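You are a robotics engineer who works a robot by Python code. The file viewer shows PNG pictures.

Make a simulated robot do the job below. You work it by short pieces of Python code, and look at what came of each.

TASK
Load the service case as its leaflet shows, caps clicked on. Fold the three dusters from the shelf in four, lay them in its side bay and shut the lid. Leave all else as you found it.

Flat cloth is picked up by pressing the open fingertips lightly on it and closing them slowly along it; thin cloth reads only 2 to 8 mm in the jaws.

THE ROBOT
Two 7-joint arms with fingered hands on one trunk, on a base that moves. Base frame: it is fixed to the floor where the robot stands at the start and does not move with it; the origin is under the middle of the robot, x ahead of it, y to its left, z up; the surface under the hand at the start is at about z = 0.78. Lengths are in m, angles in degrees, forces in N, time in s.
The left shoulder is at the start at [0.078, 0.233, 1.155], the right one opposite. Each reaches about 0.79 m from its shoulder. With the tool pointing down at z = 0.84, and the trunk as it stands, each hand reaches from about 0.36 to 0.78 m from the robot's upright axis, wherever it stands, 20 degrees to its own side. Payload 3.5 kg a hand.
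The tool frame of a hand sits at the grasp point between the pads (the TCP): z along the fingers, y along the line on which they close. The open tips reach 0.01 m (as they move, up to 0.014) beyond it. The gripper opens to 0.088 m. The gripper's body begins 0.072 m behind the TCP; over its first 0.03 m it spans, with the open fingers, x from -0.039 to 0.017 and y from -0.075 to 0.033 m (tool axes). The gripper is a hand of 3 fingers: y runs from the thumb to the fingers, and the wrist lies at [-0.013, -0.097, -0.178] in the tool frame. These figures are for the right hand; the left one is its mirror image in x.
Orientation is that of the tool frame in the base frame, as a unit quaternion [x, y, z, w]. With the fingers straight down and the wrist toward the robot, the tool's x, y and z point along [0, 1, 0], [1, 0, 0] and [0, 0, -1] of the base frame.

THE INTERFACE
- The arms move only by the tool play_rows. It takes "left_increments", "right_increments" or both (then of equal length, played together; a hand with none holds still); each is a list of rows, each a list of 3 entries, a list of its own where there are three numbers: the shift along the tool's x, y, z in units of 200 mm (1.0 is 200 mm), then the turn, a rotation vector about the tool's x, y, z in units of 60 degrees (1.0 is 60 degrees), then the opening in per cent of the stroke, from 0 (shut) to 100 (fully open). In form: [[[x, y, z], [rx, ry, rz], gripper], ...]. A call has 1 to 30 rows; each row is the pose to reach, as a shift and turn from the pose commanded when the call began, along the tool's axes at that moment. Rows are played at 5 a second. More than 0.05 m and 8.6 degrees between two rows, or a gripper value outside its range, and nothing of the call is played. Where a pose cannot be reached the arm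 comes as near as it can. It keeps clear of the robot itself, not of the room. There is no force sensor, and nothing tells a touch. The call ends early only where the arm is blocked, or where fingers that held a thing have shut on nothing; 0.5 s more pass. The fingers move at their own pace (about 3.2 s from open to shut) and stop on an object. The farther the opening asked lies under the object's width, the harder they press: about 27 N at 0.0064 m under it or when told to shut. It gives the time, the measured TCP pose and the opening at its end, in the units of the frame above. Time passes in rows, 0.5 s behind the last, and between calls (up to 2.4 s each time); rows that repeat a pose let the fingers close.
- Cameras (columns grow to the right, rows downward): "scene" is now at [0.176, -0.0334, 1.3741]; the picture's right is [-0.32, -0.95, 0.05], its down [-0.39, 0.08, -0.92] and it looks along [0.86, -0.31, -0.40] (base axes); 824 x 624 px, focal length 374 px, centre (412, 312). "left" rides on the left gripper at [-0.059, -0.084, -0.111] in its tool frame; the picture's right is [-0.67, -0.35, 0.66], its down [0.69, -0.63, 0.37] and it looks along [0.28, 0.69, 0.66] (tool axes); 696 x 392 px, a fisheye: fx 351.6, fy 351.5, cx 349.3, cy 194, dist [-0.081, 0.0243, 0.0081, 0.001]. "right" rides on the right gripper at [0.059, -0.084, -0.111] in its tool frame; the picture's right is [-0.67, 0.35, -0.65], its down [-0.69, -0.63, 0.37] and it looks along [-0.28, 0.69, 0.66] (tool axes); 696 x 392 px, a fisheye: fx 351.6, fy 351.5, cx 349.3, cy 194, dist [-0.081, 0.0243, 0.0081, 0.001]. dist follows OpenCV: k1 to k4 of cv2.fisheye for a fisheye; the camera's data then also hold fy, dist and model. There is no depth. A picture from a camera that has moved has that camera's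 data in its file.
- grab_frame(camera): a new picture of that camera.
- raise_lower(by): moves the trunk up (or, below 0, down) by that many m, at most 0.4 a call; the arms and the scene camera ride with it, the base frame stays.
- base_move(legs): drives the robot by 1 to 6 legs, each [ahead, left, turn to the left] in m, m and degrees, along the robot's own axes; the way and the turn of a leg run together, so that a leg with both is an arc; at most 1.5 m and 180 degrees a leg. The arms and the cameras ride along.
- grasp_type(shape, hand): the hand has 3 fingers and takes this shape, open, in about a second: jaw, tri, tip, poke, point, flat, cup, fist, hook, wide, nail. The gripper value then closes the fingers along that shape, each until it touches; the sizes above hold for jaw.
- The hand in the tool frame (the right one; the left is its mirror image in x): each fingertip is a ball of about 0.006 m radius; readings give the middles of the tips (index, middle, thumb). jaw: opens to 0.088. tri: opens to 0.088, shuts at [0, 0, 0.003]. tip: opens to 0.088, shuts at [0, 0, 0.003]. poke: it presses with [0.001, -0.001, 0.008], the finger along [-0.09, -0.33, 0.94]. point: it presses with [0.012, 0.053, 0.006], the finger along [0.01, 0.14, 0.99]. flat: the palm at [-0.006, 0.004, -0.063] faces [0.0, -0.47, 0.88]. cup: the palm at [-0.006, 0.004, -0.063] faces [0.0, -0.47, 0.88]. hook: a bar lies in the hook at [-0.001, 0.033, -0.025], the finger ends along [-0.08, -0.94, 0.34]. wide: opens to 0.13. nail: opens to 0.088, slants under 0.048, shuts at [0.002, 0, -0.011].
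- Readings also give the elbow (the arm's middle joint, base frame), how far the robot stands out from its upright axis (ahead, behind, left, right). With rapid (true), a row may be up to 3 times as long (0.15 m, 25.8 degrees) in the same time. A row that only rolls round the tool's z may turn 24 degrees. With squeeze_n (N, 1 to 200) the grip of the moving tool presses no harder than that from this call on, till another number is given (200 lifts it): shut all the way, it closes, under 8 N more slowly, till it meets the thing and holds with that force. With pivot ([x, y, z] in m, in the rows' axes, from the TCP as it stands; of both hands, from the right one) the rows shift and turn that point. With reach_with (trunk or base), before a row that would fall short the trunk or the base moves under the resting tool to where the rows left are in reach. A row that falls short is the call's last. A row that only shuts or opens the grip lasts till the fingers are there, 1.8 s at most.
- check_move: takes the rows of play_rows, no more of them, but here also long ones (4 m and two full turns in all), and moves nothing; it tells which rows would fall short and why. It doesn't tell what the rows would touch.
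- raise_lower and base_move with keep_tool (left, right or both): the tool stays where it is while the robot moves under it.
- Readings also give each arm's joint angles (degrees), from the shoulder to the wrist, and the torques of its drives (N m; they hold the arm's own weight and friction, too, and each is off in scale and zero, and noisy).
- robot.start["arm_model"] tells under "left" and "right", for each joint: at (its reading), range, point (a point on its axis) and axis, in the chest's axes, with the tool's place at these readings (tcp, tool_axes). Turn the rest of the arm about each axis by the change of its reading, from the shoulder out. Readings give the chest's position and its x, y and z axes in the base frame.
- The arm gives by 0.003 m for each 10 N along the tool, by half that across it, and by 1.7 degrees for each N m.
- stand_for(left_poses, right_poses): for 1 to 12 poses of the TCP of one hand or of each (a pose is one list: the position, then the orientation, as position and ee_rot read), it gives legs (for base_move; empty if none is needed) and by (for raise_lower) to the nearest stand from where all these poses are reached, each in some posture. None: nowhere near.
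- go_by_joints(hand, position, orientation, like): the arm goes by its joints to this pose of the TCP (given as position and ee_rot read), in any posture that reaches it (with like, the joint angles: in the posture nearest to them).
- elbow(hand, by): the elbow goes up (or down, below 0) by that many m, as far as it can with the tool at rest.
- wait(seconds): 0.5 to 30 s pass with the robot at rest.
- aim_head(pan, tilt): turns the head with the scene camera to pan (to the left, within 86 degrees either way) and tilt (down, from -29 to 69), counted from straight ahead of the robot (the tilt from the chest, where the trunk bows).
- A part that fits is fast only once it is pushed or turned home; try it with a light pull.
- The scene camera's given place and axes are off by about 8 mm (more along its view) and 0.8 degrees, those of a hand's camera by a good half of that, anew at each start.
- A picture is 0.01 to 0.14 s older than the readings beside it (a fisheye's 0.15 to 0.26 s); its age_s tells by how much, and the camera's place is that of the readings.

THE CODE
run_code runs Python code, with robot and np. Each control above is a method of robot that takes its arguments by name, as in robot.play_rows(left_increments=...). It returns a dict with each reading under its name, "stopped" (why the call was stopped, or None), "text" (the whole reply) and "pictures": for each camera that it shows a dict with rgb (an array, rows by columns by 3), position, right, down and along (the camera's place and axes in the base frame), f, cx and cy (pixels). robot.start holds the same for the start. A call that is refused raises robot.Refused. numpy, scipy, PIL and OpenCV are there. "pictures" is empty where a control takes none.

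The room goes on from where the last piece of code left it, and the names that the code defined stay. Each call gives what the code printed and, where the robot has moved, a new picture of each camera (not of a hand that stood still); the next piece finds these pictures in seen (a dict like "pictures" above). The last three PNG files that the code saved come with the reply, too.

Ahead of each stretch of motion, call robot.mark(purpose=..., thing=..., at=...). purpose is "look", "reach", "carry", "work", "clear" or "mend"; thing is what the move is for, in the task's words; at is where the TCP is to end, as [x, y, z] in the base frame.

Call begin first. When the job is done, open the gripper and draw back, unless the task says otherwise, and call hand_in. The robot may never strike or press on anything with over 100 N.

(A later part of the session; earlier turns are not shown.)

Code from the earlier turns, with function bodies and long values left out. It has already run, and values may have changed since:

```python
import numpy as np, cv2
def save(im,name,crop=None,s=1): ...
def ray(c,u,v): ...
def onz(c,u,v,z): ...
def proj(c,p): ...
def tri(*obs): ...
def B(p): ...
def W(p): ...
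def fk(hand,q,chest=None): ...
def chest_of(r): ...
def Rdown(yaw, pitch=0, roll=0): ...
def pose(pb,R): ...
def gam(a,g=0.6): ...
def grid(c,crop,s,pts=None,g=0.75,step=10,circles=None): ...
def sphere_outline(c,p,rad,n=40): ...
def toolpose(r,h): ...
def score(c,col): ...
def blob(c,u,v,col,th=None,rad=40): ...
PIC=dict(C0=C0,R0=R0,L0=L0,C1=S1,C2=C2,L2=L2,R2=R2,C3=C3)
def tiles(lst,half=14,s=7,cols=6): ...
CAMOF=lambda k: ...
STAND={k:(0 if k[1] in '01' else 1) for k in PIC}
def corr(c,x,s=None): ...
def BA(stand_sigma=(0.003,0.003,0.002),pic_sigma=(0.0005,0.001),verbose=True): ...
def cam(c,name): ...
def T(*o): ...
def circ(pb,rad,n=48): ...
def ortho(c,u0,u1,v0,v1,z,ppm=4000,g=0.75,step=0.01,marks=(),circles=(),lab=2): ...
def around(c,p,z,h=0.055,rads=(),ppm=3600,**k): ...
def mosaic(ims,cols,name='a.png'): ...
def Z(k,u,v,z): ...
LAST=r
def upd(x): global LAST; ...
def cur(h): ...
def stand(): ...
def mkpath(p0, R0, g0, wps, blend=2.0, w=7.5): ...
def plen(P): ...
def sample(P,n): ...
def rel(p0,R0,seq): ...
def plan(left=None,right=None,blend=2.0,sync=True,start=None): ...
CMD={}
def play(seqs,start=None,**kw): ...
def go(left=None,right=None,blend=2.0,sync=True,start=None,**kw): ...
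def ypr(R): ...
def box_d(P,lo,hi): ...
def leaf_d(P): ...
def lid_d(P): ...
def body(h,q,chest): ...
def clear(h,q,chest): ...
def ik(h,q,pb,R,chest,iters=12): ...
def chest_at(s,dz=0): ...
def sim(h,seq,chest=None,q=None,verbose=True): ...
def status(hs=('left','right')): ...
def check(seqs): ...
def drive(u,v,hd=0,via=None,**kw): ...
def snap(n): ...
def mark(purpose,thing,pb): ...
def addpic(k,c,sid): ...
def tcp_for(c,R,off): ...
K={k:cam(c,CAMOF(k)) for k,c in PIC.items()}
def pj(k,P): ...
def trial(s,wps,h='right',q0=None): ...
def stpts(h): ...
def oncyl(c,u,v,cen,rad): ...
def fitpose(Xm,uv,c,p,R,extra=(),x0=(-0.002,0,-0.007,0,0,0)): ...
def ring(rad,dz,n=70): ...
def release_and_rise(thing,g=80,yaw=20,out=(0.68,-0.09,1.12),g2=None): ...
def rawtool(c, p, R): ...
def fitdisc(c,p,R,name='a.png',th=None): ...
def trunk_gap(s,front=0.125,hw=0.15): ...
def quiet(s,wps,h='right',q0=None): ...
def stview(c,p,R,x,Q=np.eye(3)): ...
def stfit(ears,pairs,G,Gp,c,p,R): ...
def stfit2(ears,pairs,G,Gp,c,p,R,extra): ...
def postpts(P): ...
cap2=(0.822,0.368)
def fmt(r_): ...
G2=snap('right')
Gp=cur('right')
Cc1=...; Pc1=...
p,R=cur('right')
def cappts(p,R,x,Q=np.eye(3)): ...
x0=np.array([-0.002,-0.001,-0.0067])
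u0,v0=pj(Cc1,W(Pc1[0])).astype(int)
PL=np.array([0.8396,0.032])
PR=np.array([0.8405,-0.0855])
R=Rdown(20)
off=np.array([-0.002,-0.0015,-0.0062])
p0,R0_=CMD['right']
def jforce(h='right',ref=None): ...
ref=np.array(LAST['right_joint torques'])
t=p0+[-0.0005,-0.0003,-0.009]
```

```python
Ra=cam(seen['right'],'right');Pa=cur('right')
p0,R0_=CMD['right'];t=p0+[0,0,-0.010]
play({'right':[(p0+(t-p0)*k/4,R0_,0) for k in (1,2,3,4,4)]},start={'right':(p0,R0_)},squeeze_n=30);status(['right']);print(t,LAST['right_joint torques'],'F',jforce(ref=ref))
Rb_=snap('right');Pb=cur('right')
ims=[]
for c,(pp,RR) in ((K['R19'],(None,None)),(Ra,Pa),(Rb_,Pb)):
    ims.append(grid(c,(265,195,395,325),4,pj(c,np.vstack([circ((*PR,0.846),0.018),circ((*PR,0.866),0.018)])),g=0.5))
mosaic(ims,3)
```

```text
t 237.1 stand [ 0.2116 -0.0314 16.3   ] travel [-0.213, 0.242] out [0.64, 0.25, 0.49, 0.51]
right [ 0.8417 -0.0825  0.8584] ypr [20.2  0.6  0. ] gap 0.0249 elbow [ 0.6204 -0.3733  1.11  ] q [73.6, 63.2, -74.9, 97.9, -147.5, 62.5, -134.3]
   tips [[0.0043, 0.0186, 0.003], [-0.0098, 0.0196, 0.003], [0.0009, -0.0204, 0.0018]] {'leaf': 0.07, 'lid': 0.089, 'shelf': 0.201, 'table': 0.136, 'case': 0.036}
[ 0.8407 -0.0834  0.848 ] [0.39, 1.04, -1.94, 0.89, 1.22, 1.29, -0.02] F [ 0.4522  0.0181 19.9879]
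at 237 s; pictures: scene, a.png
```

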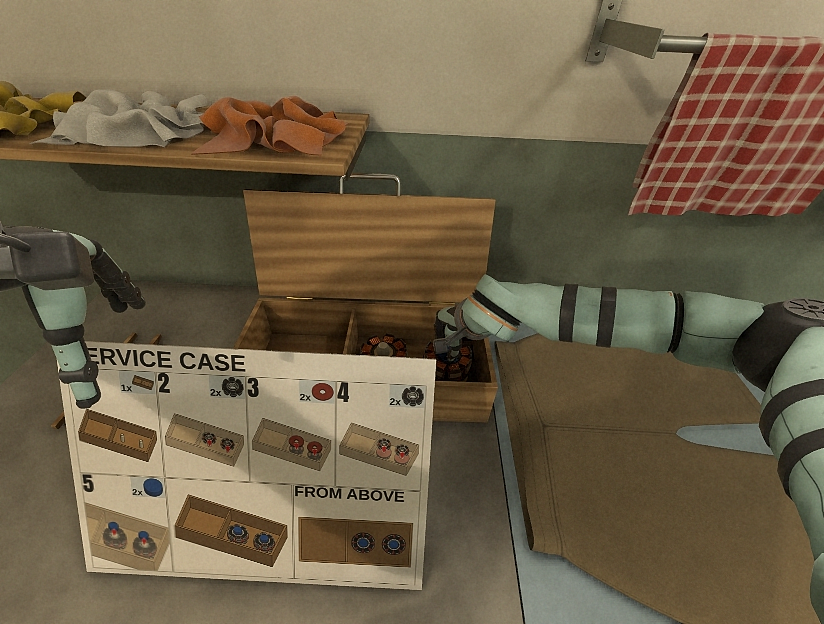

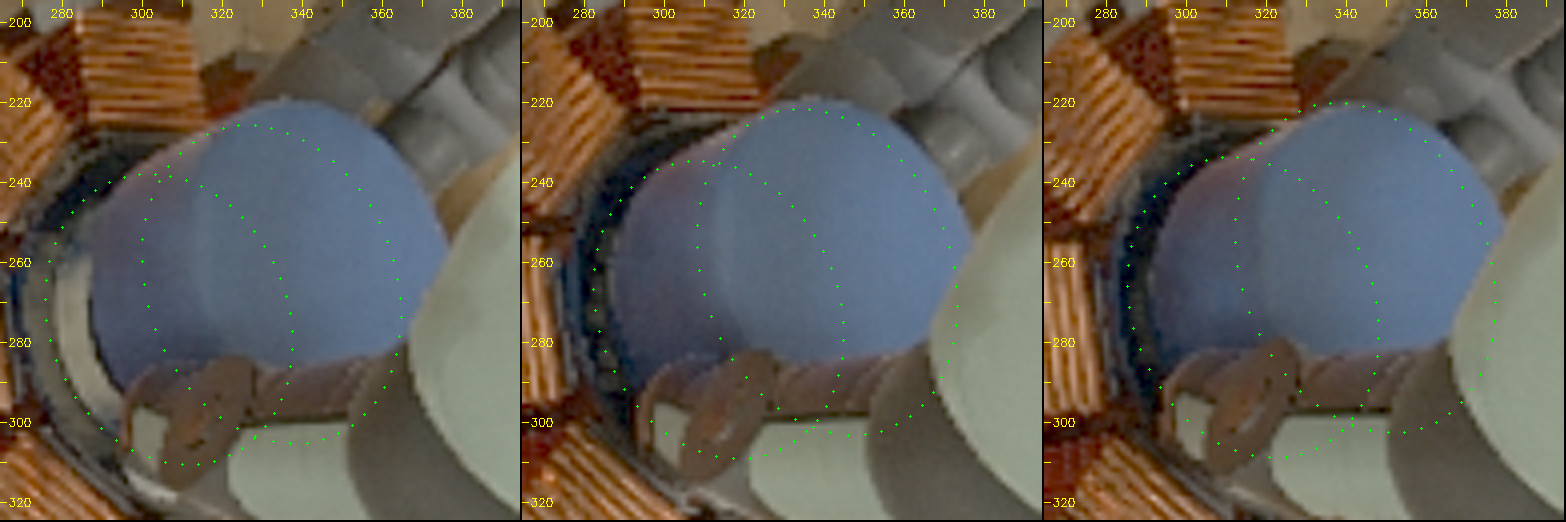

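```python
p0,R0_=CMD['right'];pm,_=cur('right');t=np.array([p0[0],p0[1],0.859]);t2=t+[0,0,0.007]
play({'right':[((p0+t)/2,R0_,0),(t,R0_,0)]+[(t+(t2-t)*k/4,R0_,0) for k in (0,1,2,3,4)]},start={'right':(p0,R0_)},squeeze_n=2.5);status(['right']);print(t2,LAST['right_joint torques'],'F',jforce(ref=ref))
```

```text
t 239.1 stand [ 0.2116 -0.0314 16.3   ] travel [-0.213, 0.242] out [0.64, 0.25, 0.49, 0.51]
right [ 0.841  -0.0837  0.8622] ypr [20.  -0.3  0. ] gap 0.0308 elbow [ 0.6196 -0.3754  1.115 ] q [74.5, 64.1, -75.0, 99.3, -146.6, 63.8, -134.8]
   tips [[0.0049, 0.0207, 0.0031], [-0.0103, 0.0223, 0.0038], [0.0013, -0.0224, 0.0021]] {'leaf': 0.071, 'lid': 0.09, 'shelf': 0.197, 'table': 0.14, 'case': 0.04}
[ 0.8407 -0.0834  0.866 ] [14.51, 5.8, 8.77, 0.68, -0.71, -0.35, 0.13] F [-0.6997  1.1214 -7.7614]
at 239 s; pictures: scene, right
```

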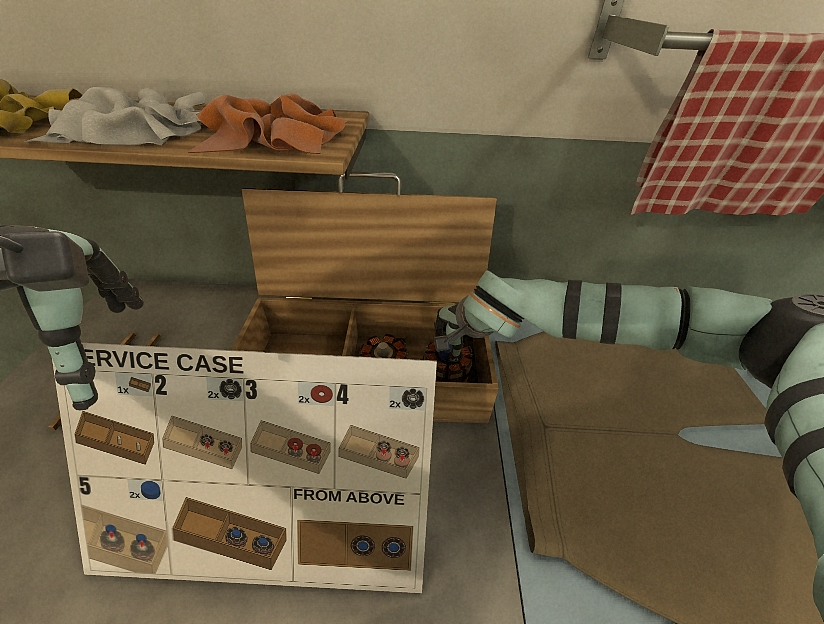

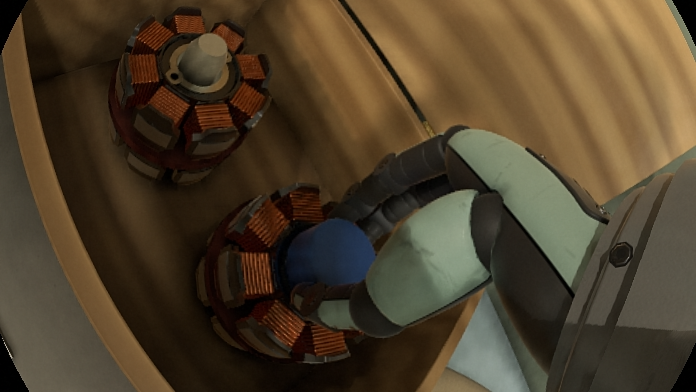

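```python
Rc=cam(seen['right'],'right')
mosaic([grid(c,(265,195,395,325),4,pj(c,np.vstack([circ((*PR,0.846),0.018),circ((*PR,0.866),0.018)])),g=0.5) for c in (Rb_,Rc)],2)
```

```text
at 239 s; pictures: a.png
```

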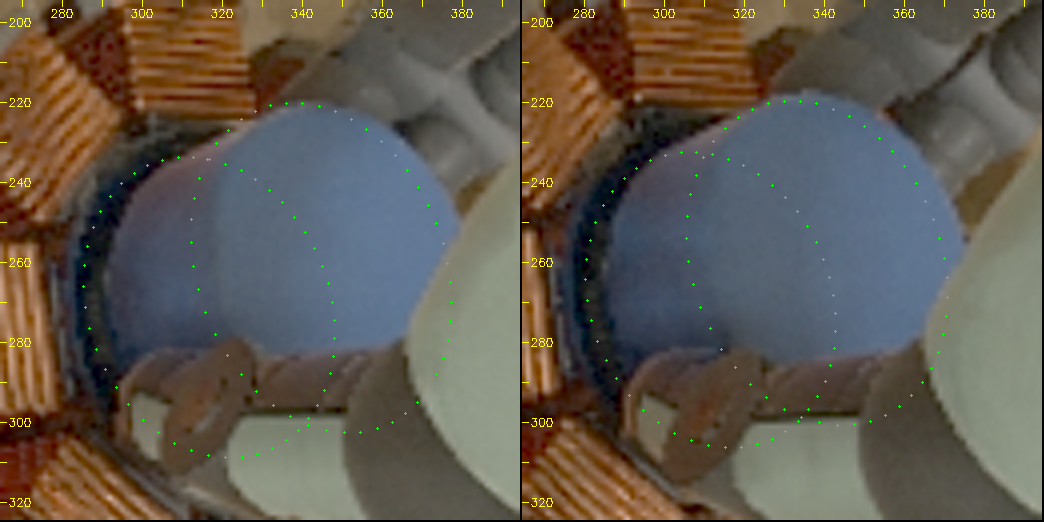

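```python
mark('clear','first blue cap',(0.68,-0.09,1.12))
p0,R0_=CMD['right'];t=p0+[0,0,-0.002]
play({'right':[(t,R0_,45),(t,R0_,62),(t,R0_,62)]},start={'right':(p0,R0_)},squeeze_n=14)
p,R=cur('right');print(LAST['right_finger_gap'])
sq=plan(right=[((p[0],p[1],0.93),None,65,0.03),((0.79,-0.085,1.05),None,65,0.045),((0.68,-0.09,1.12),Rdown(18),65,0.045)],blend=1.5)
play(sq);addpic('R20',robot.grab_frame(camera='right')['pictures']['right'],11)
mark('reach','second blue cap',(*cap2,0.795))
drive(0.21,0.915,20,via=[(0.19,0.70,18)]);status(['right'])
for yaw in (-75,-85):
    R=Rdown(yaw);p=tcp_for((*cap2,0.83),R,(-0.0018,0,0))
    sq=plan(right=[((0.77,0.64,0.92),Rdown(-25),65,0.045),((0.82,0.43,0.85),R,65,0.04),(p,R,65,0.028)])
    q=sim('right',sq['right']);sim('right',[(p-[0,0,0.036],R,0)],q=q)
save(K['R20'],'a.png',(150,100,380,320),3)
```

```text
0.0552
t 249.0 stand [ 0.2052  0.9253 20.2   ] travel [-0.213, 0.242] out [0.5, 0.24, 0.49, 0.53]
right [0.6768 0.8994 1.1201] ypr [21.6 -0.  -0.3] gap 0.0576 elbow [0.5871 0.5665 1.259 ] q [107.2, 82.6, -65.1, 130.7, -127.0, 101.9, -138.4]
   tips [[0.0047, 0.0343, 0.004], [-0.009, 0.0345, 0.0035], [0.0001, -0.0352, 0.0024]] {'leaf': 0.234, 'lid': 0.474, 'shelf': 0.212, 'table': 0.315, 'case': 0.436}
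right n 19 err 0.0000 {'leaf': 0.05, 'lid': 0.136, 'shelf': 0.091, 'table': 0.105, 'case': 0.077} q [  59.   93.  -89.   66. -125.   63.  -97.] elbow [0.5421 0.4898 1.1559] ext 0.524
right n 1 err 0.0000 {'leaf': 0.05, 'lid': 0.133, 'shelf': 0.141, 'table': 0.069, 'case': 0.07} q [  56.   88.  -90.   62. -124.   59.  -94.] elbow [0.5516 0.4968 1.1331] ext 0.534
right n 20 err 0.0000 {'leaf': 0.058, 'lid': 0.135, 'shelf': 0.084, 'table': 0.105, 'case': 0.079} q [  59.   89.  -88.   61. -126.   72.  -95.] elbow [0.553  0.4981 1.1457] ext 0.535
right n 1 err 0.0001 {'leaf': 0.058, 'lid': 0.131, 'shelf': 0.137, 'table': 0.069, 'case': 0.072} q [  56.   85.  -88.   56. -124.   68.  -92.] elbow [0.5614 0.5059 1.1221] ext 0.544
at 249 s; pictures: scene, right, left, a.png
```

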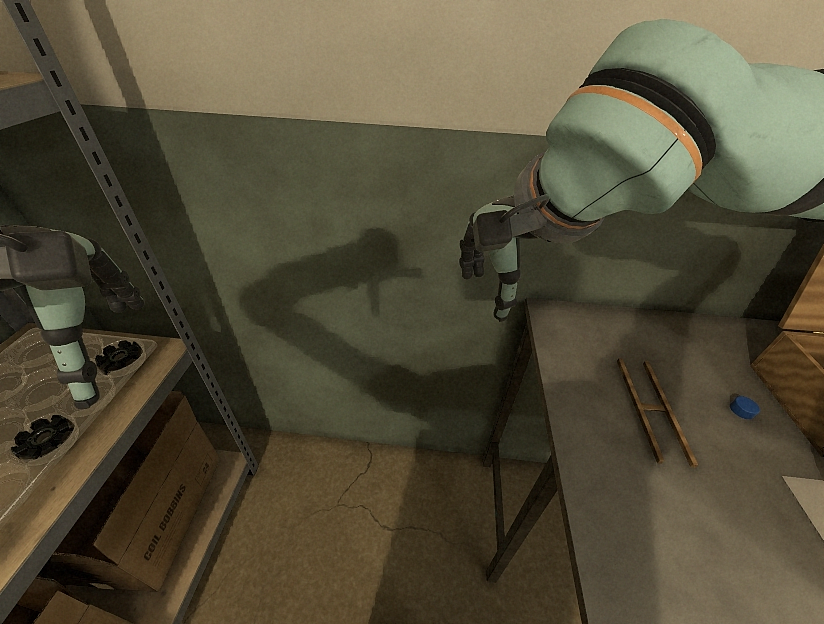

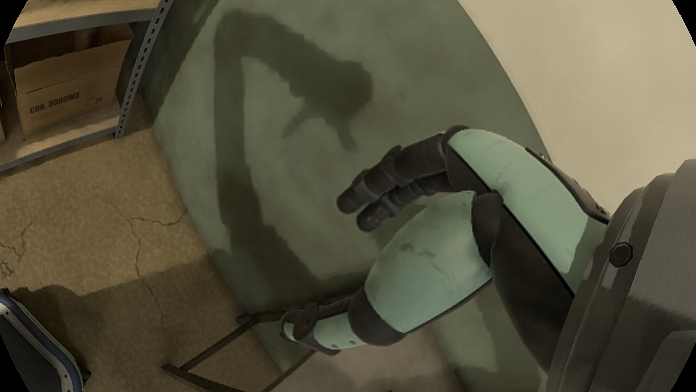

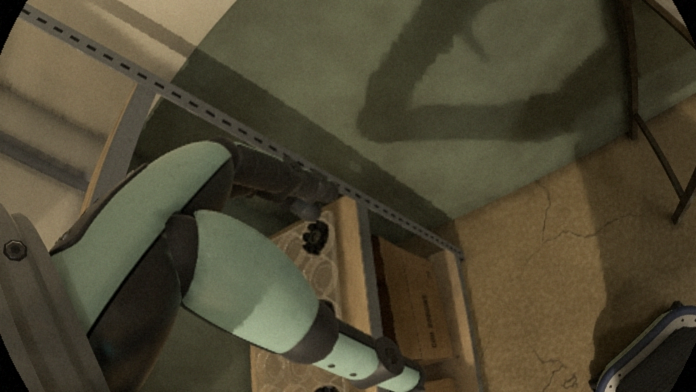

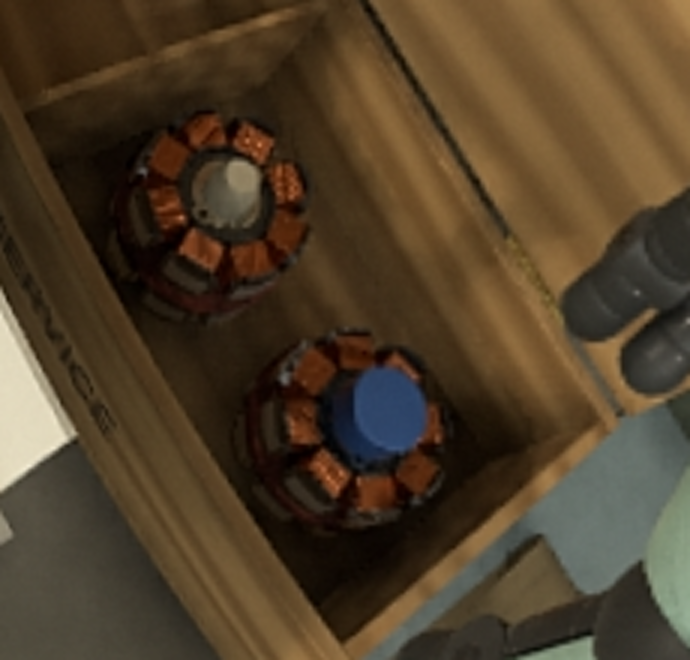

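```python
del PIC['R20'],STAND['R20']
R=Rdown(-75);p=tcp_for((*cap2,0.825),R,(-0.0018,0,0))
sq=plan(right=[((0.77,0.64,0.92),Rdown(-25),62,0.045),((0.82,0.43,0.85),R,60,0.04),(p,R,60,0.028)])
q=sim('right',sq['right']);play(sq);status(['right'])
```

```text
right n 19 err 0.0000 {'leaf': 0.049, 'lid': 0.135, 'shelf': 0.091, 'table': 0.1, 'case': 0.076} q [  58.   92.  -89.   66. -125.   63.  -96.] elbow [0.5435 0.4906 1.1529] ext 0.525
t 253.4 stand [ 0.2051  0.9251 20.2   ] travel [-0.213, 0.242] out [0.48, 0.24, 0.49, 0.79]
right [0.8241 0.3675 0.8239] ypr [-75.   -0.1  -0.1] gap 0.053 elbow [0.541 0.488 1.155] q [57.9, 92.7, -88.5, 66.5, -125.3, 63.3, -96.0]
   tips [[0.0048, 0.0326, 0.0028], [-0.0086, 0.0326, 0.0028], [-0.0001, -0.0327, 0.0031]] {'leaf': 0.047, 'lid': 0.136, 'shelf': 0.111, 'table': 0.102, 'case': 0.075}
at 253 s; pictures: scene, right
```

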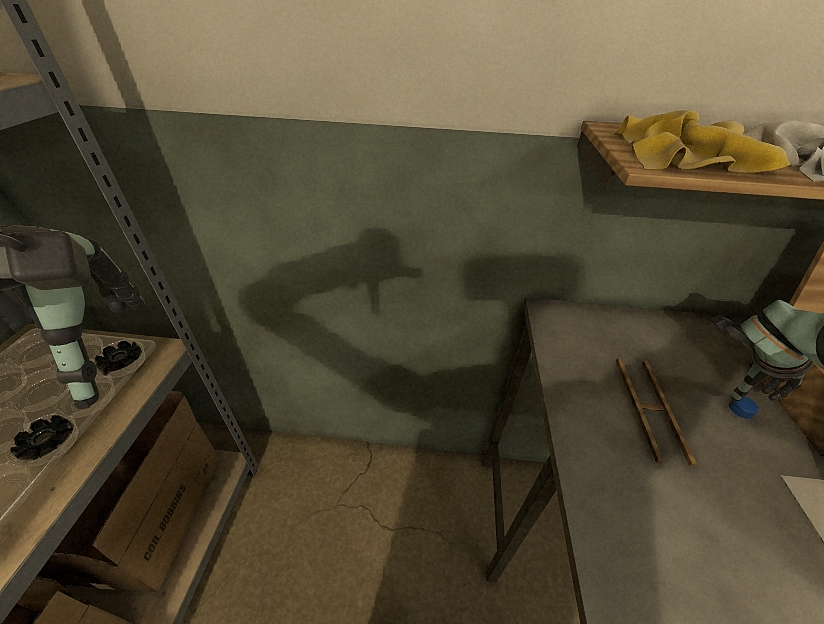

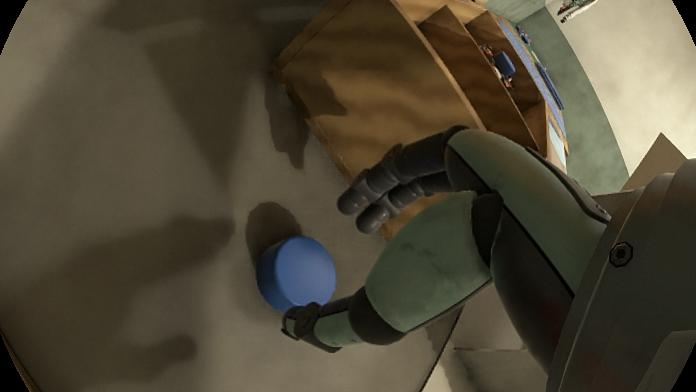

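```python
Rn=cam(seen['right'],'right');p,R=cur('right')
tp=[p+B(R@np.array(t)) for t in LAST['right_fingertips']];print(tp)
mosaic([ortho(Rn,0.78,0.865,0.325,0.41,0.80,7000,marks=[cap2]+tp,circles=[(*cap2,0.018)],g=0.6)],1)
```

```text
[array([0.8371, 0.3372, 0.821 ]), array([0.8242, 0.3338, 0.821 ]), array([0.8155, 0.3991, 0.8209])]
at 253 s; pictures: a.png
```

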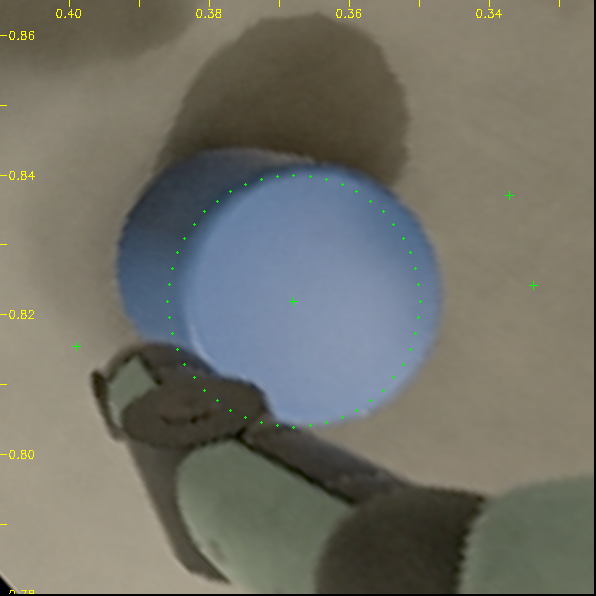

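```python
R=Rdown(-75);t=tcp_for((0.8228,0.365,0.7935),R,(-0.002,-0.001,0))
sq=plan(right=[((t[0],t[1],0.812),R,58,0.011),(t,R,56,0.012)],blend=1.0);sq['right']+=[(t,R,56),(t,R,0),(t,R,0)]
play(sq,squeeze_n=14);status(['right'])
G2=snap('right');Gp=cur('right')
mark('carry','second blue cap',(0.84,0.032,0.865))
if LAST['right_finger_gap']>0.02:
    p,R=cur('right')
    sq=plan(right=[(p+[0,0.003,0.04],None,0,0.016),((0.815,0.46,0.86),Rdown(-65),0,0.035),((0.77,0.64,0.93),Rdown(-25),0,0.04),((0.68,0.87,1.12),Rdown(18),0,0.045)],blend=2.5)
    sim('right',sq['right']);play(sq);status(['right'])
```

```text
t 256.1 stand [ 0.2051  0.9251 20.2   ] travel [-0.213, 0.242] out [0.48, 0.24, 0.49, 0.79]
right [0.8245 0.3655 0.794 ] ypr [-75.   -0.1  -0.1] gap 0.0304 elbow [0.5485 0.4937 1.135 ] q [54.9, 88.7, -88.5, 62.3, -124.4, 59.8, -94.0]
   tips [[0.0047, 0.0193, 0.0033], [-0.0096, 0.0201, 0.0029], [0.0007, -0.0228, 0.0014]] {'leaf': 0.045, 'lid': 0.132, 'shelf': 0.139, 'table': 0.071, 'case': 0.067}
right n 20 err 0.0001 {'leaf': 0.046, 'lid': 0.13, 'shelf': 0.092, 'table': 0.073, 'case': 0.068} q [ 104.   87.  -63.  132. -127.  103. -139.] elbow [0.5738 0.5448 1.2531] ext 0.292
t 261.1 stand [ 0.2051  0.9251 20.2   ] travel [-0.213, 0.242] out [0.48, 0.24, 0.49, 0.55]
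right [0.6779 0.8702 1.1185] ypr [18.   0.2 -0. ] gap 0.029 elbow [0.5701 0.5439 1.256 ] q [104.8, 87.9, -63.3, 133.1, -126.8, 102.4, -138.2]
   tips [[0.0058, 0.0178, 0.0033], [-0.0092, 0.0185, 0.0029], [0.0005, -0.0228, 0.0026]] {'leaf': 0.221, 'lid': 0.474, 'shelf': 0.201, 'table': 0.314, 'case': 0.425}
at 261 s; pictures: scene, right
```

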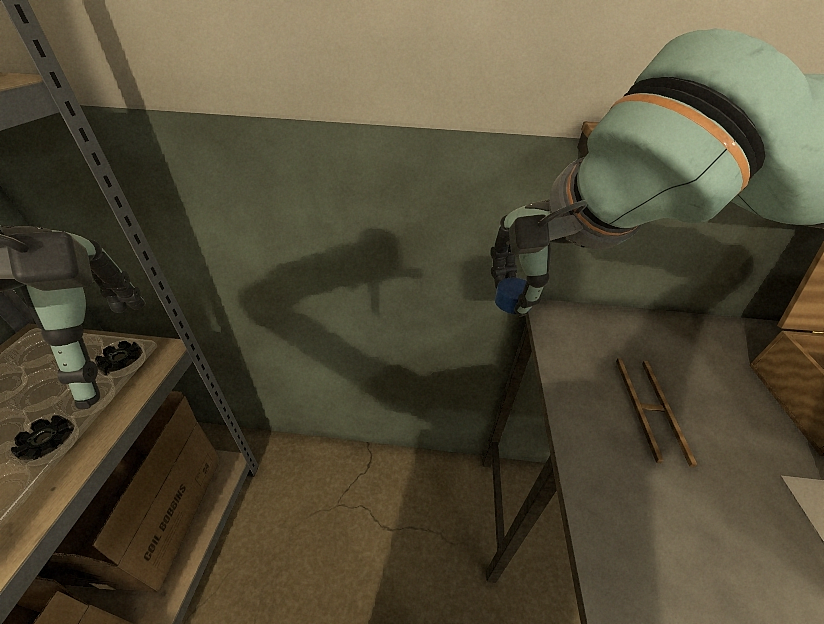

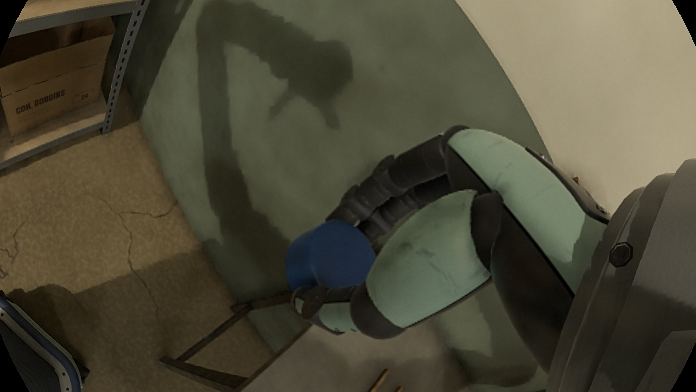

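```python
drive(0.215,-0.04,17,via=[(0.19,0.70,18)]);status(['right'])
Cc1=snap('scene');Pc1=cur('right')
R=Rdown(36);off=np.array([-0.002,-0.0018,-0.0058]);p=tcp_for((*PL,0.922),R,off)
sq=plan(right=[((0.805,-0.015,1.04),R,0,0.04),((p[0],p[1],0.96),R,0,0.035),(p,R,0,0.02)])
q=sim('right',sq['right']);sim('right',[(p-[0,0,0.06],R,0)],q=q);play(sq);status(['right'])
```

```text
t 266.9 stand [ 0.2177 -0.0433 17.3   ] travel [-0.213, 0.241] out [0.48, 0.25, 0.49, 0.55]
right [ 0.6912 -0.1248  1.1179] ypr [15.1  0.2 -0. ] gap 0.029 elbow [ 0.5666 -0.4445  1.255 ] q [104.7, 87.9, -63.3, 133.1, -126.8, 102.3, -138.2]
   tips [[0.0058, 0.0178, 0.0033], [-0.0092, 0.0185, 0.0029], [0.0004, -0.0227, 0.002]] {'leaf': 0.156, 'lid': 0.314, 'shelf': 0.252, 'table': 0.313, 'case': 0.302}
right n 12 err 0.0000 {'leaf': 0.061, 'lid': 0.102, 'shelf': 0.081, 'table': 0.191, 'case': 0.091} q [  84.   49.  -73.   88. -137.   66. -151.] elbow [ 0.6623 -0.2976  1.1245] ext 0.461
right n 1 err 0.0001 {'leaf': 0.055, 'lid': 0.083, 'shelf': 0.128, 'table': 0.131, 'case': 0.031} q [  79.   46.  -75.   85. -142.   61. -148.] elbow [ 0.6589 -0.292   1.0901] ext 0.472
t 270.2 stand [ 0.2177 -0.0432 17.3   ] travel [-0.213, 0.241] out [0.67, 0.25, 0.49, 0.44]
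right [0.8403 0.0343 0.9168] ypr [36.  -0.1 -0.1] gap 0.0297 elbow [ 0.6619 -0.3002  1.129 ] q [85.0, 50.0, -74.2, 89.7, -137.3, 66.2, -150.0]
   tips [[0.0058, 0.0178, 0.0033], [-0.0092, 0.0185, 0.0029], [-0.0018, -0.0236, 0.0017]] {'leaf': 0.061, 'lid': 0.105, 'shelf': 0.092, 'table': 0.195, 'case': 0.095}
at 270 s; pictures: scene, right, left
```

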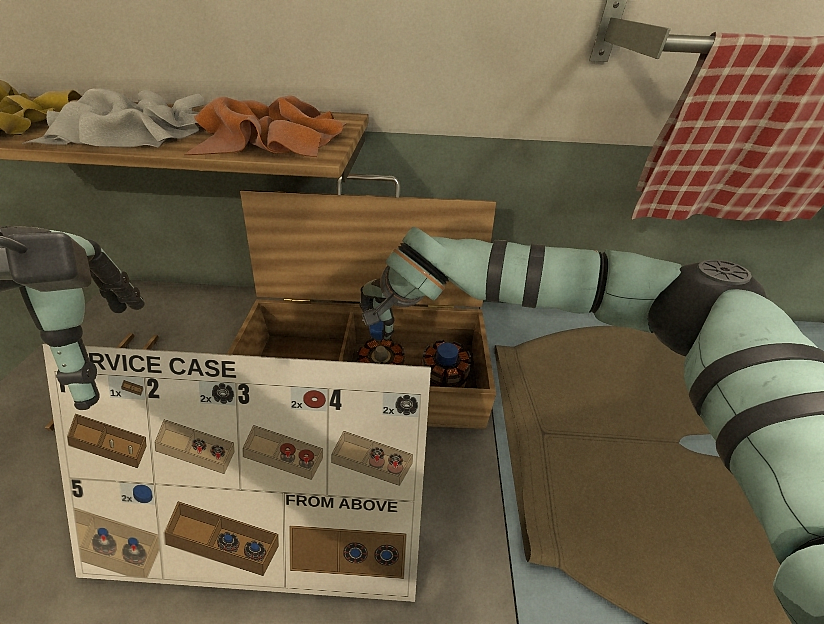

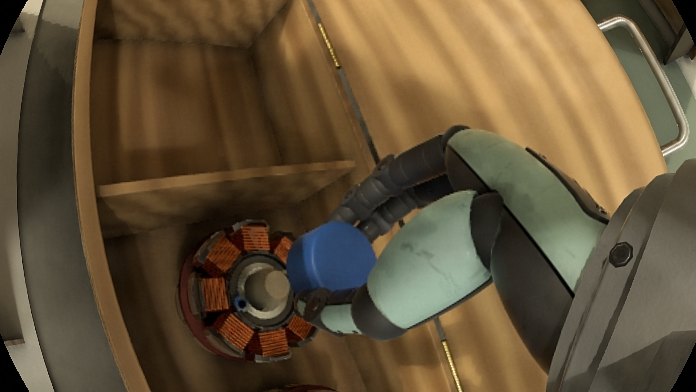

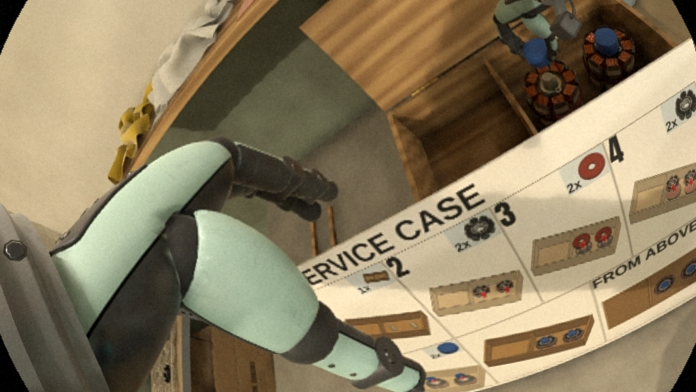

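```python
Rn=cam(seen['right'],'right');p,R=cur('right');u0,v0=pj(Cc1,W(Pc1[0])).astype(int)
mosaic([around(Rn,PL,0.8635,h=0.025,rads=(0.008,),ppm=9000,g=0.55),grid(Rn,(275,205,385,315),5,pj(Rn,cappts(p,R,off)),g=0.55),grid(Cc1,(u0-30,v0-30,u0+30,v0+30),9,pj(Cc1,cappts(*Pc1,off)),g=0.55)],3)
print(p+B(R@off))
```

```text
[0.8401 0.0316 0.9226]
at 270 s; pictures: a.png
```

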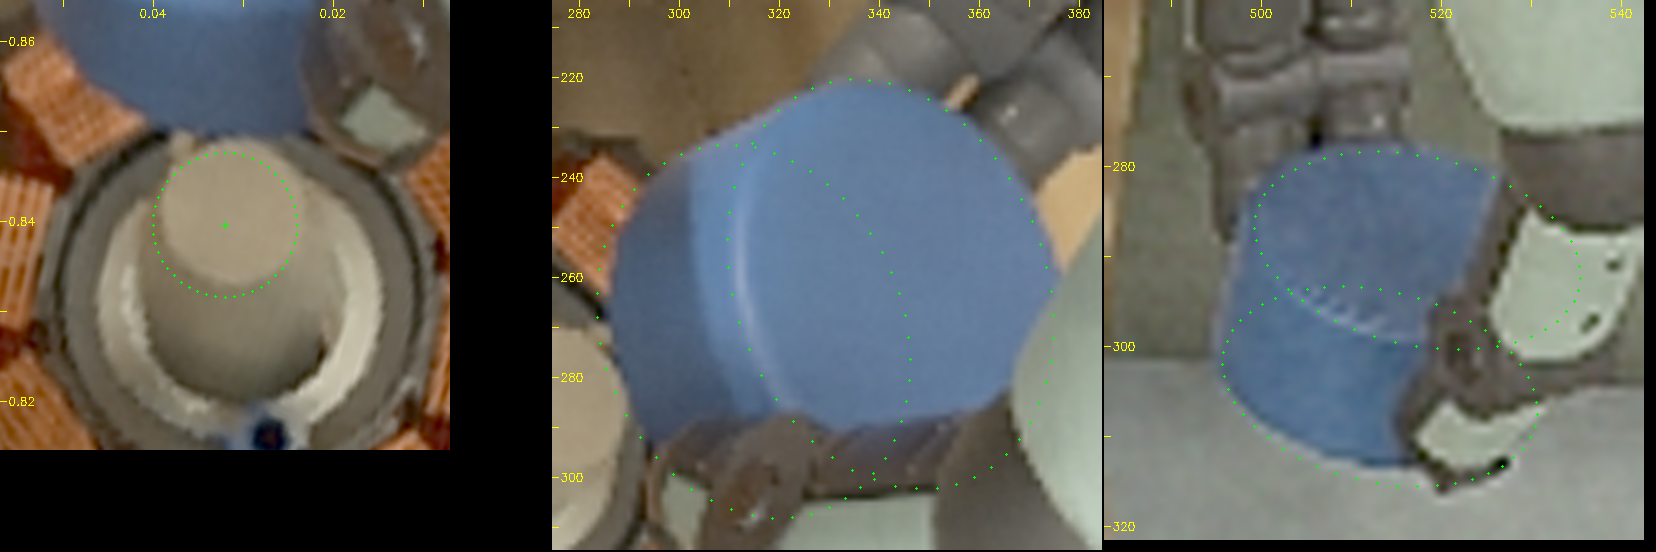

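```python
p,R=cur('right');t=p+[0.0002,0.0004,0];ref=np.array(LAST['right_joint torques'])
mark('work','second blue cap',(t[0],t[1],0.86))
sq=plan(right=[((t[0],t[1],0.885),R,0,0.012),((t[0],t[1],0.866),R,0,0.005),((t[0],t[1],0.848),R,0,0.003)],blend=1.0)
sq['right']+=sq['right'][-1:]
play(sq,squeeze_n=28);status(['right']);print(t,LAST['right_joint torques'],'F',jforce(ref=ref))
```

```text
t 273.3 stand [ 0.2177 -0.0433 17.3   ] travel [-0.213, 0.241] out [0.67, 0.25, 0.49, 0.43]
right [0.8402 0.037  0.8588] ypr [36.2  0.5 -0.1] gap 0.0246 elbow [ 0.6592 -0.2925  1.091 ] q [78.7, 46.1, -74.4, 85.9, -142.6, 60.8, -147.4]
   tips [[0.002, 0.0178, 0.0036], [-0.0114, 0.0194, 0.0033], [0.0009, -0.021, 0.0019]] {'leaf': 0.051, 'lid': 0.088, 'shelf': 0.126, 'table': 0.137, 'case': 0.037}
[0.8405 0.0347 0.9168] [0.77, 0.85, -2.43, 0.12, 0.81, 1.44, 0.01] F [ 0.0014 -0.7541 23.0387]
at 273 s; pictures: scene, right
```

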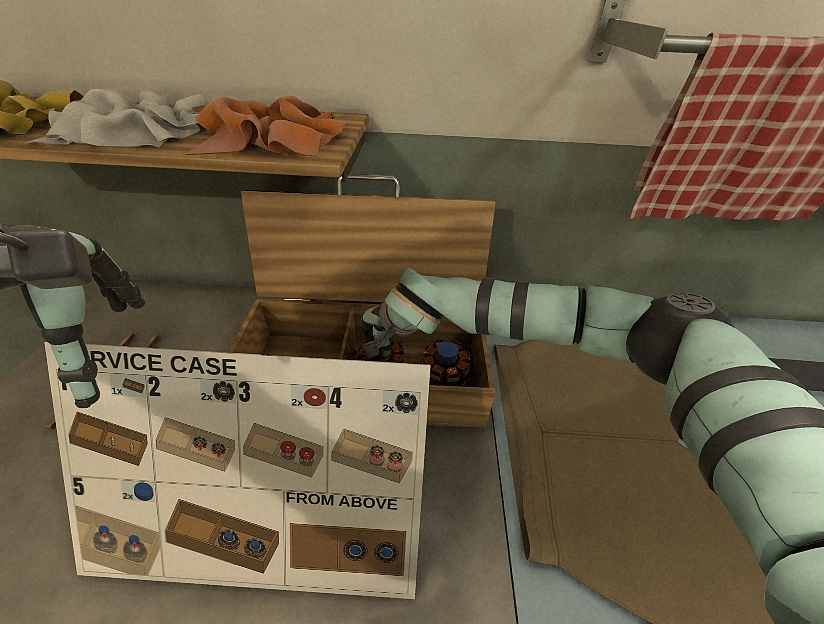

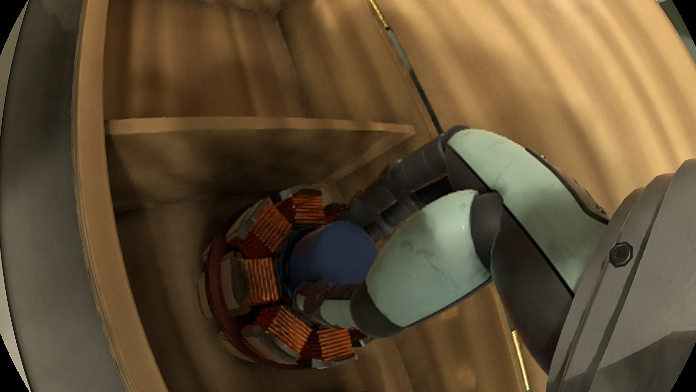

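```python
p0,R0_=CMD['right'];t=np.array([p0[0],p0[1],0.859]);t2=t+[0,0,0.0065]
play({'right':[((p0+t)/2,R0_,0),(t,R0_,0)]+[(t+(t2-t)*k/4,R0_,0) for k in (0,1,2,3,4)]},start={'right':(p0,R0_)},squeeze_n=2.5);status(['right']);print(t2,LAST['right_joint torques'],'F',jforce(ref=ref))
```

```text
t 275.2 stand [ 0.2177 -0.0433 17.3   ] travel [-0.213, 0.241] out [0.67, 0.25, 0.49, 0.44]
right [0.8405 0.035  0.8625] ypr [36.  -0.2  0. ] gap 0.029 elbow [ 0.6595 -0.2954  1.096 ] q [79.6, 47.1, -74.7, 87.4, -142.0, 62.1, -147.2]
   tips [[0.0049, 0.0197, 0.0046], [-0.01, 0.0209, 0.0034], [0.0018, -0.0232, 0.0022]] {'leaf': 0.054, 'lid': 0.088, 'shelf': 0.122, 'table': 0.141, 'case': 0.041}
[0.8405 0.0347 0.8655] [16.75, 4.14, 9.31, 2.1, -0.26, -0.63, 0.12] F [ 2.9721  0.6232 -8.5217]
at 275 s; pictures: scene, right
```

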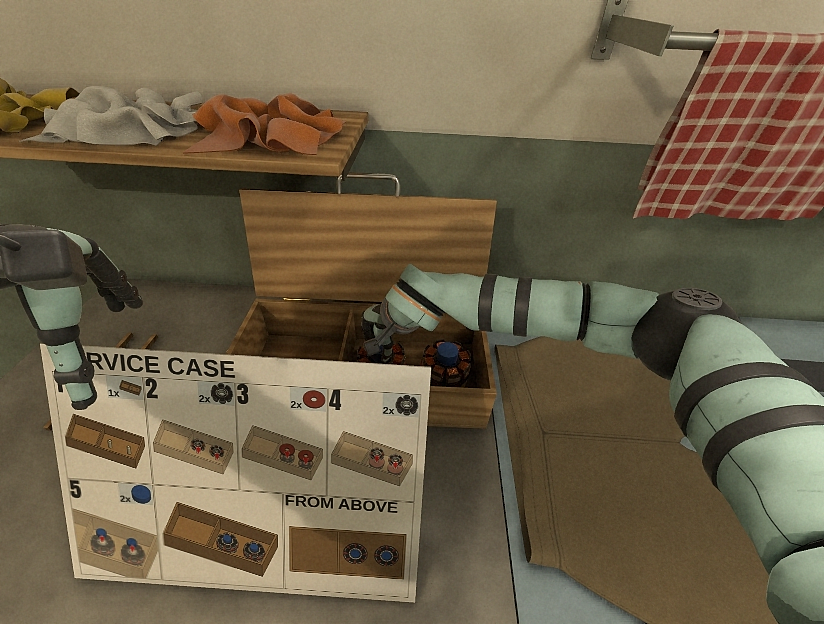

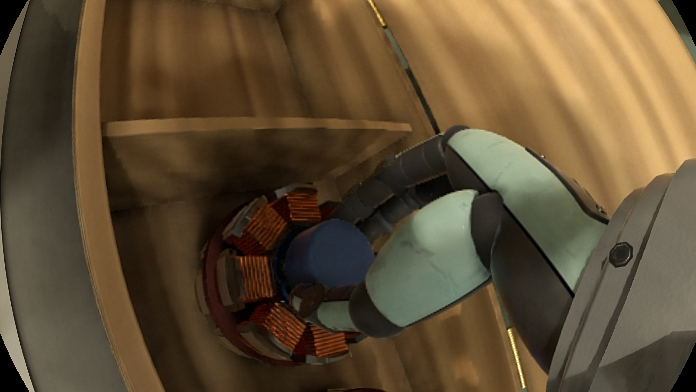

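```python
mark('clear','second blue cap',(0.68,-0.09,1.12))
p0,R0_=CMD['right'];t=p0+[0,0,-0.002]
play({'right':[(t,R0_,45),(t,R0_,62),(t,R0_,62)]},start={'right':(p0,R0_)},squeeze_n=14)
p,R=cur('right');print(LAST['right_finger_gap'])
sq=plan(right=[((p[0],p[1],0.93),None,65,0.03),((0.79,-0.02,1.05),Rdown(26),65,0.045),((0.68,-0.09,1.12),Rdown(18),65,0.045)],blend=1.5)
play(sq);status()
```

```text
0.0541
t 279.7 stand [ 0.2177 -0.0433 17.3   ] travel [-0.213, 0.241] out [0.48, 0.25, 0.49, 0.53]
left [0.5765 0.2045 1.1398] ypr [17.3 -0.1 -0.1] gap 0.0878 elbow [0.3592 0.4444 1.27  ] q [110.3, 71.3, -60.5, 129.9, 124.6, -115.2, 122.3]
   tips [[-0.0047, 0.0492, 0.0018], [0.0089, 0.0505, 0.0033], [-0.0003, -0.0505, 0.0016]] {'leaf': 0.179, 'lid': 0.443, 'shelf': 0.27, 'table': 0.354, 'case': 0.365}
right [ 0.6793 -0.0901  1.1197] ypr [18.2 -0.   0. ] gap 0.0563 elbow [ 0.5873 -0.4185  1.26  ] q [106.9, 81.4, -63.7, 132.4, -128.0, 104.1, -136.1]
   tips [[0.0055, 0.0339, 0.0031], [-0.0094, 0.0338, 0.0026], [-0.0008, -0.0348, 0.0033]] {'leaf': 0.143, 'lid': 0.326, 'shelf': 0.235, 'table': 0.315, 'case': 0.307}
at 280 s; pictures: scene, right
```

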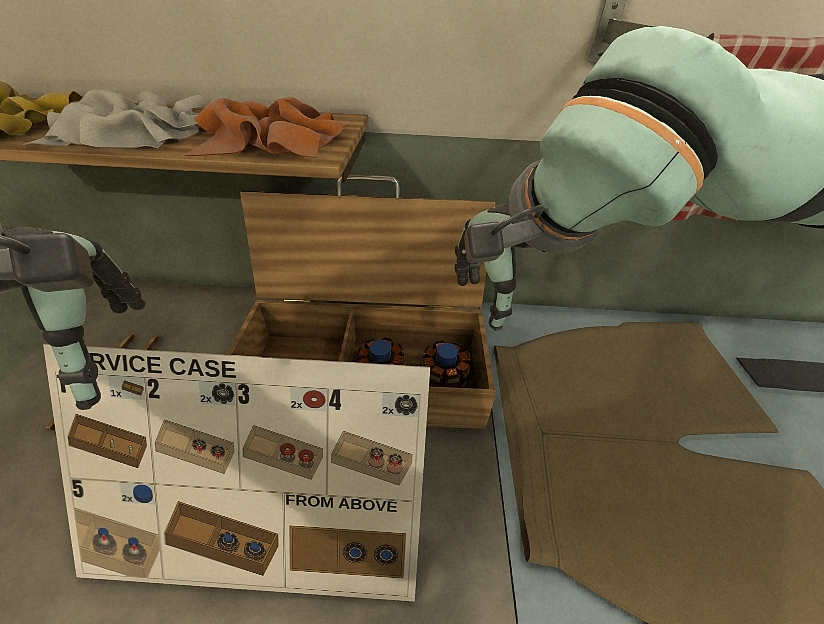

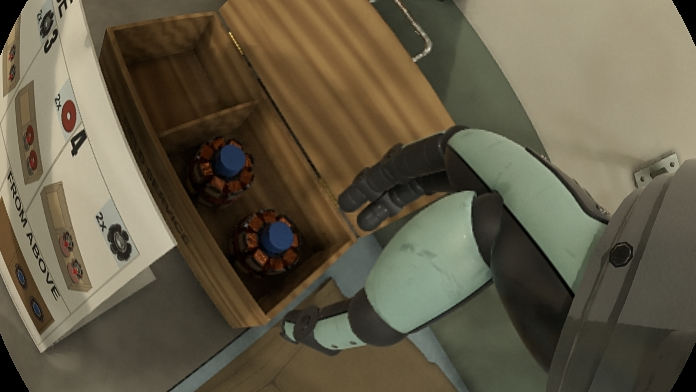

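```python
addpic('R21',seen['right'],12)
mark('reach','yellow duster',(0.66,0.45,1.33))
drive(0.20,0.59,-1)
upd(robot.raise_lower(by=0.21))
upd(robot.aim_head(pan=-3,tilt=30))
status();print(LAST['chest position'],LAST['chest axes'])
```

```text
t 288.1 stand [ 0.1977  0.59   -1.2   ] travel [-0.424, 0.031] out [0.48, 0.26, 0.48, 0.52]
left [0.6196 0.7146 1.3497] ypr [-1.1  0.1 -0.1] gap 0.0878 elbow [0.4328 1.0034 1.517 ] q [111.1, 69.2, -78.3, 122.3, 114.3, -97.3, 108.9]
   tips [[-0.0047, 0.0492, 0.0018], [0.0089, 0.0505, 0.0033], [-0.0003, -0.0505, 0.0016]] {'leaf': 0.493, 'lid': 0.663, 'shelf': 0.33, 'table': 0.566, 'case': 0.693}
right [0.6241 0.403  1.3288] ypr [-0.3 -0.2  0.1] gap 0.0563 elbow [0.4006 0.1329 1.483 ] q [100.3, 75.5, -71.9, 123.6, -128.0, 96.0, -136.9]
   tips [[0.0055, 0.0339, 0.0031], [-0.0094, 0.0338, 0.0026], [-0.0008, -0.0348, 0.0033]] {'leaf': 0.345, 'lid': 0.498, 'shelf': 0.312, 'table': 0.559, 'case': 0.534}
[0.2286, 0.5714, 1.3496] [[0.9938, -0.1115, -0.0052], [0.1115, 0.9938, 0.0002], [0.0051, -0.0008, 1.0]]
at 288 s; pictures: scene, right, left
```

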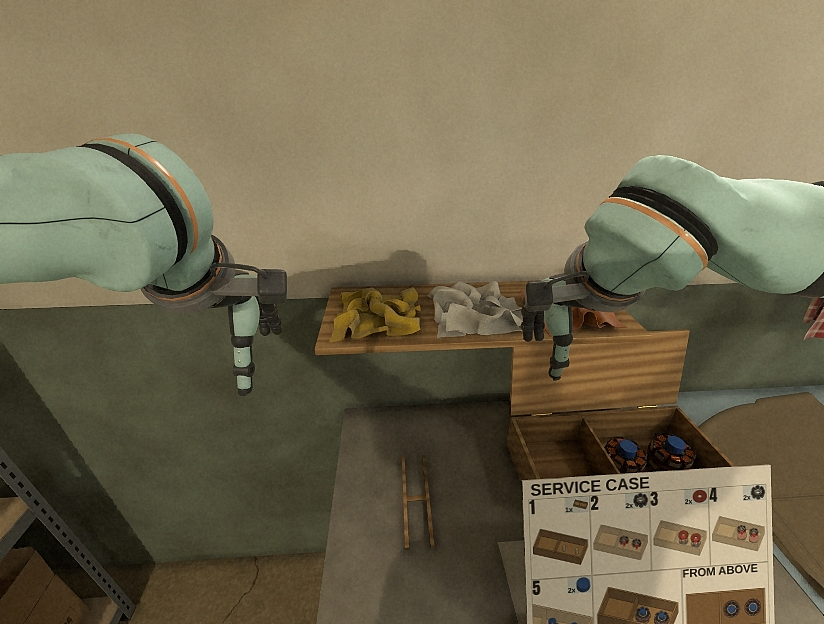

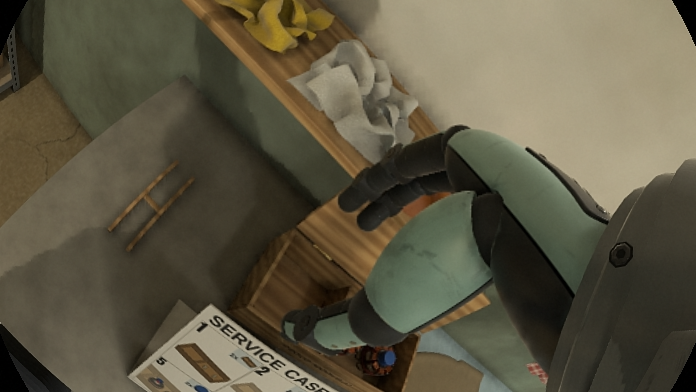

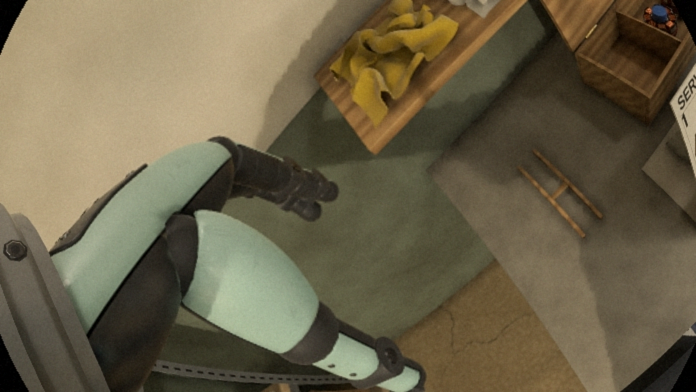

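```python
addpic('C22',seen['scene'],13);addpic('L22',seen['left'],13);addpic('R22',seen['right'],13)
mosaic([ortho(K[k],0.85,1.12,0.48,0.73,1.183,2000,g=0.7,step=0.02) for k in ('C22','L22','R22')],3)
mosaic([grid(K['C22'],(320,275,430,355),7),grid(K['L22'],(320,0,470,135),5),grid(K['C13'],(580,105,780,200),4),grid(K['R22'],(210,0,345,65),5)],2,'b.png')
```

```text
at 288 s; pictures: a.png, b.png
```

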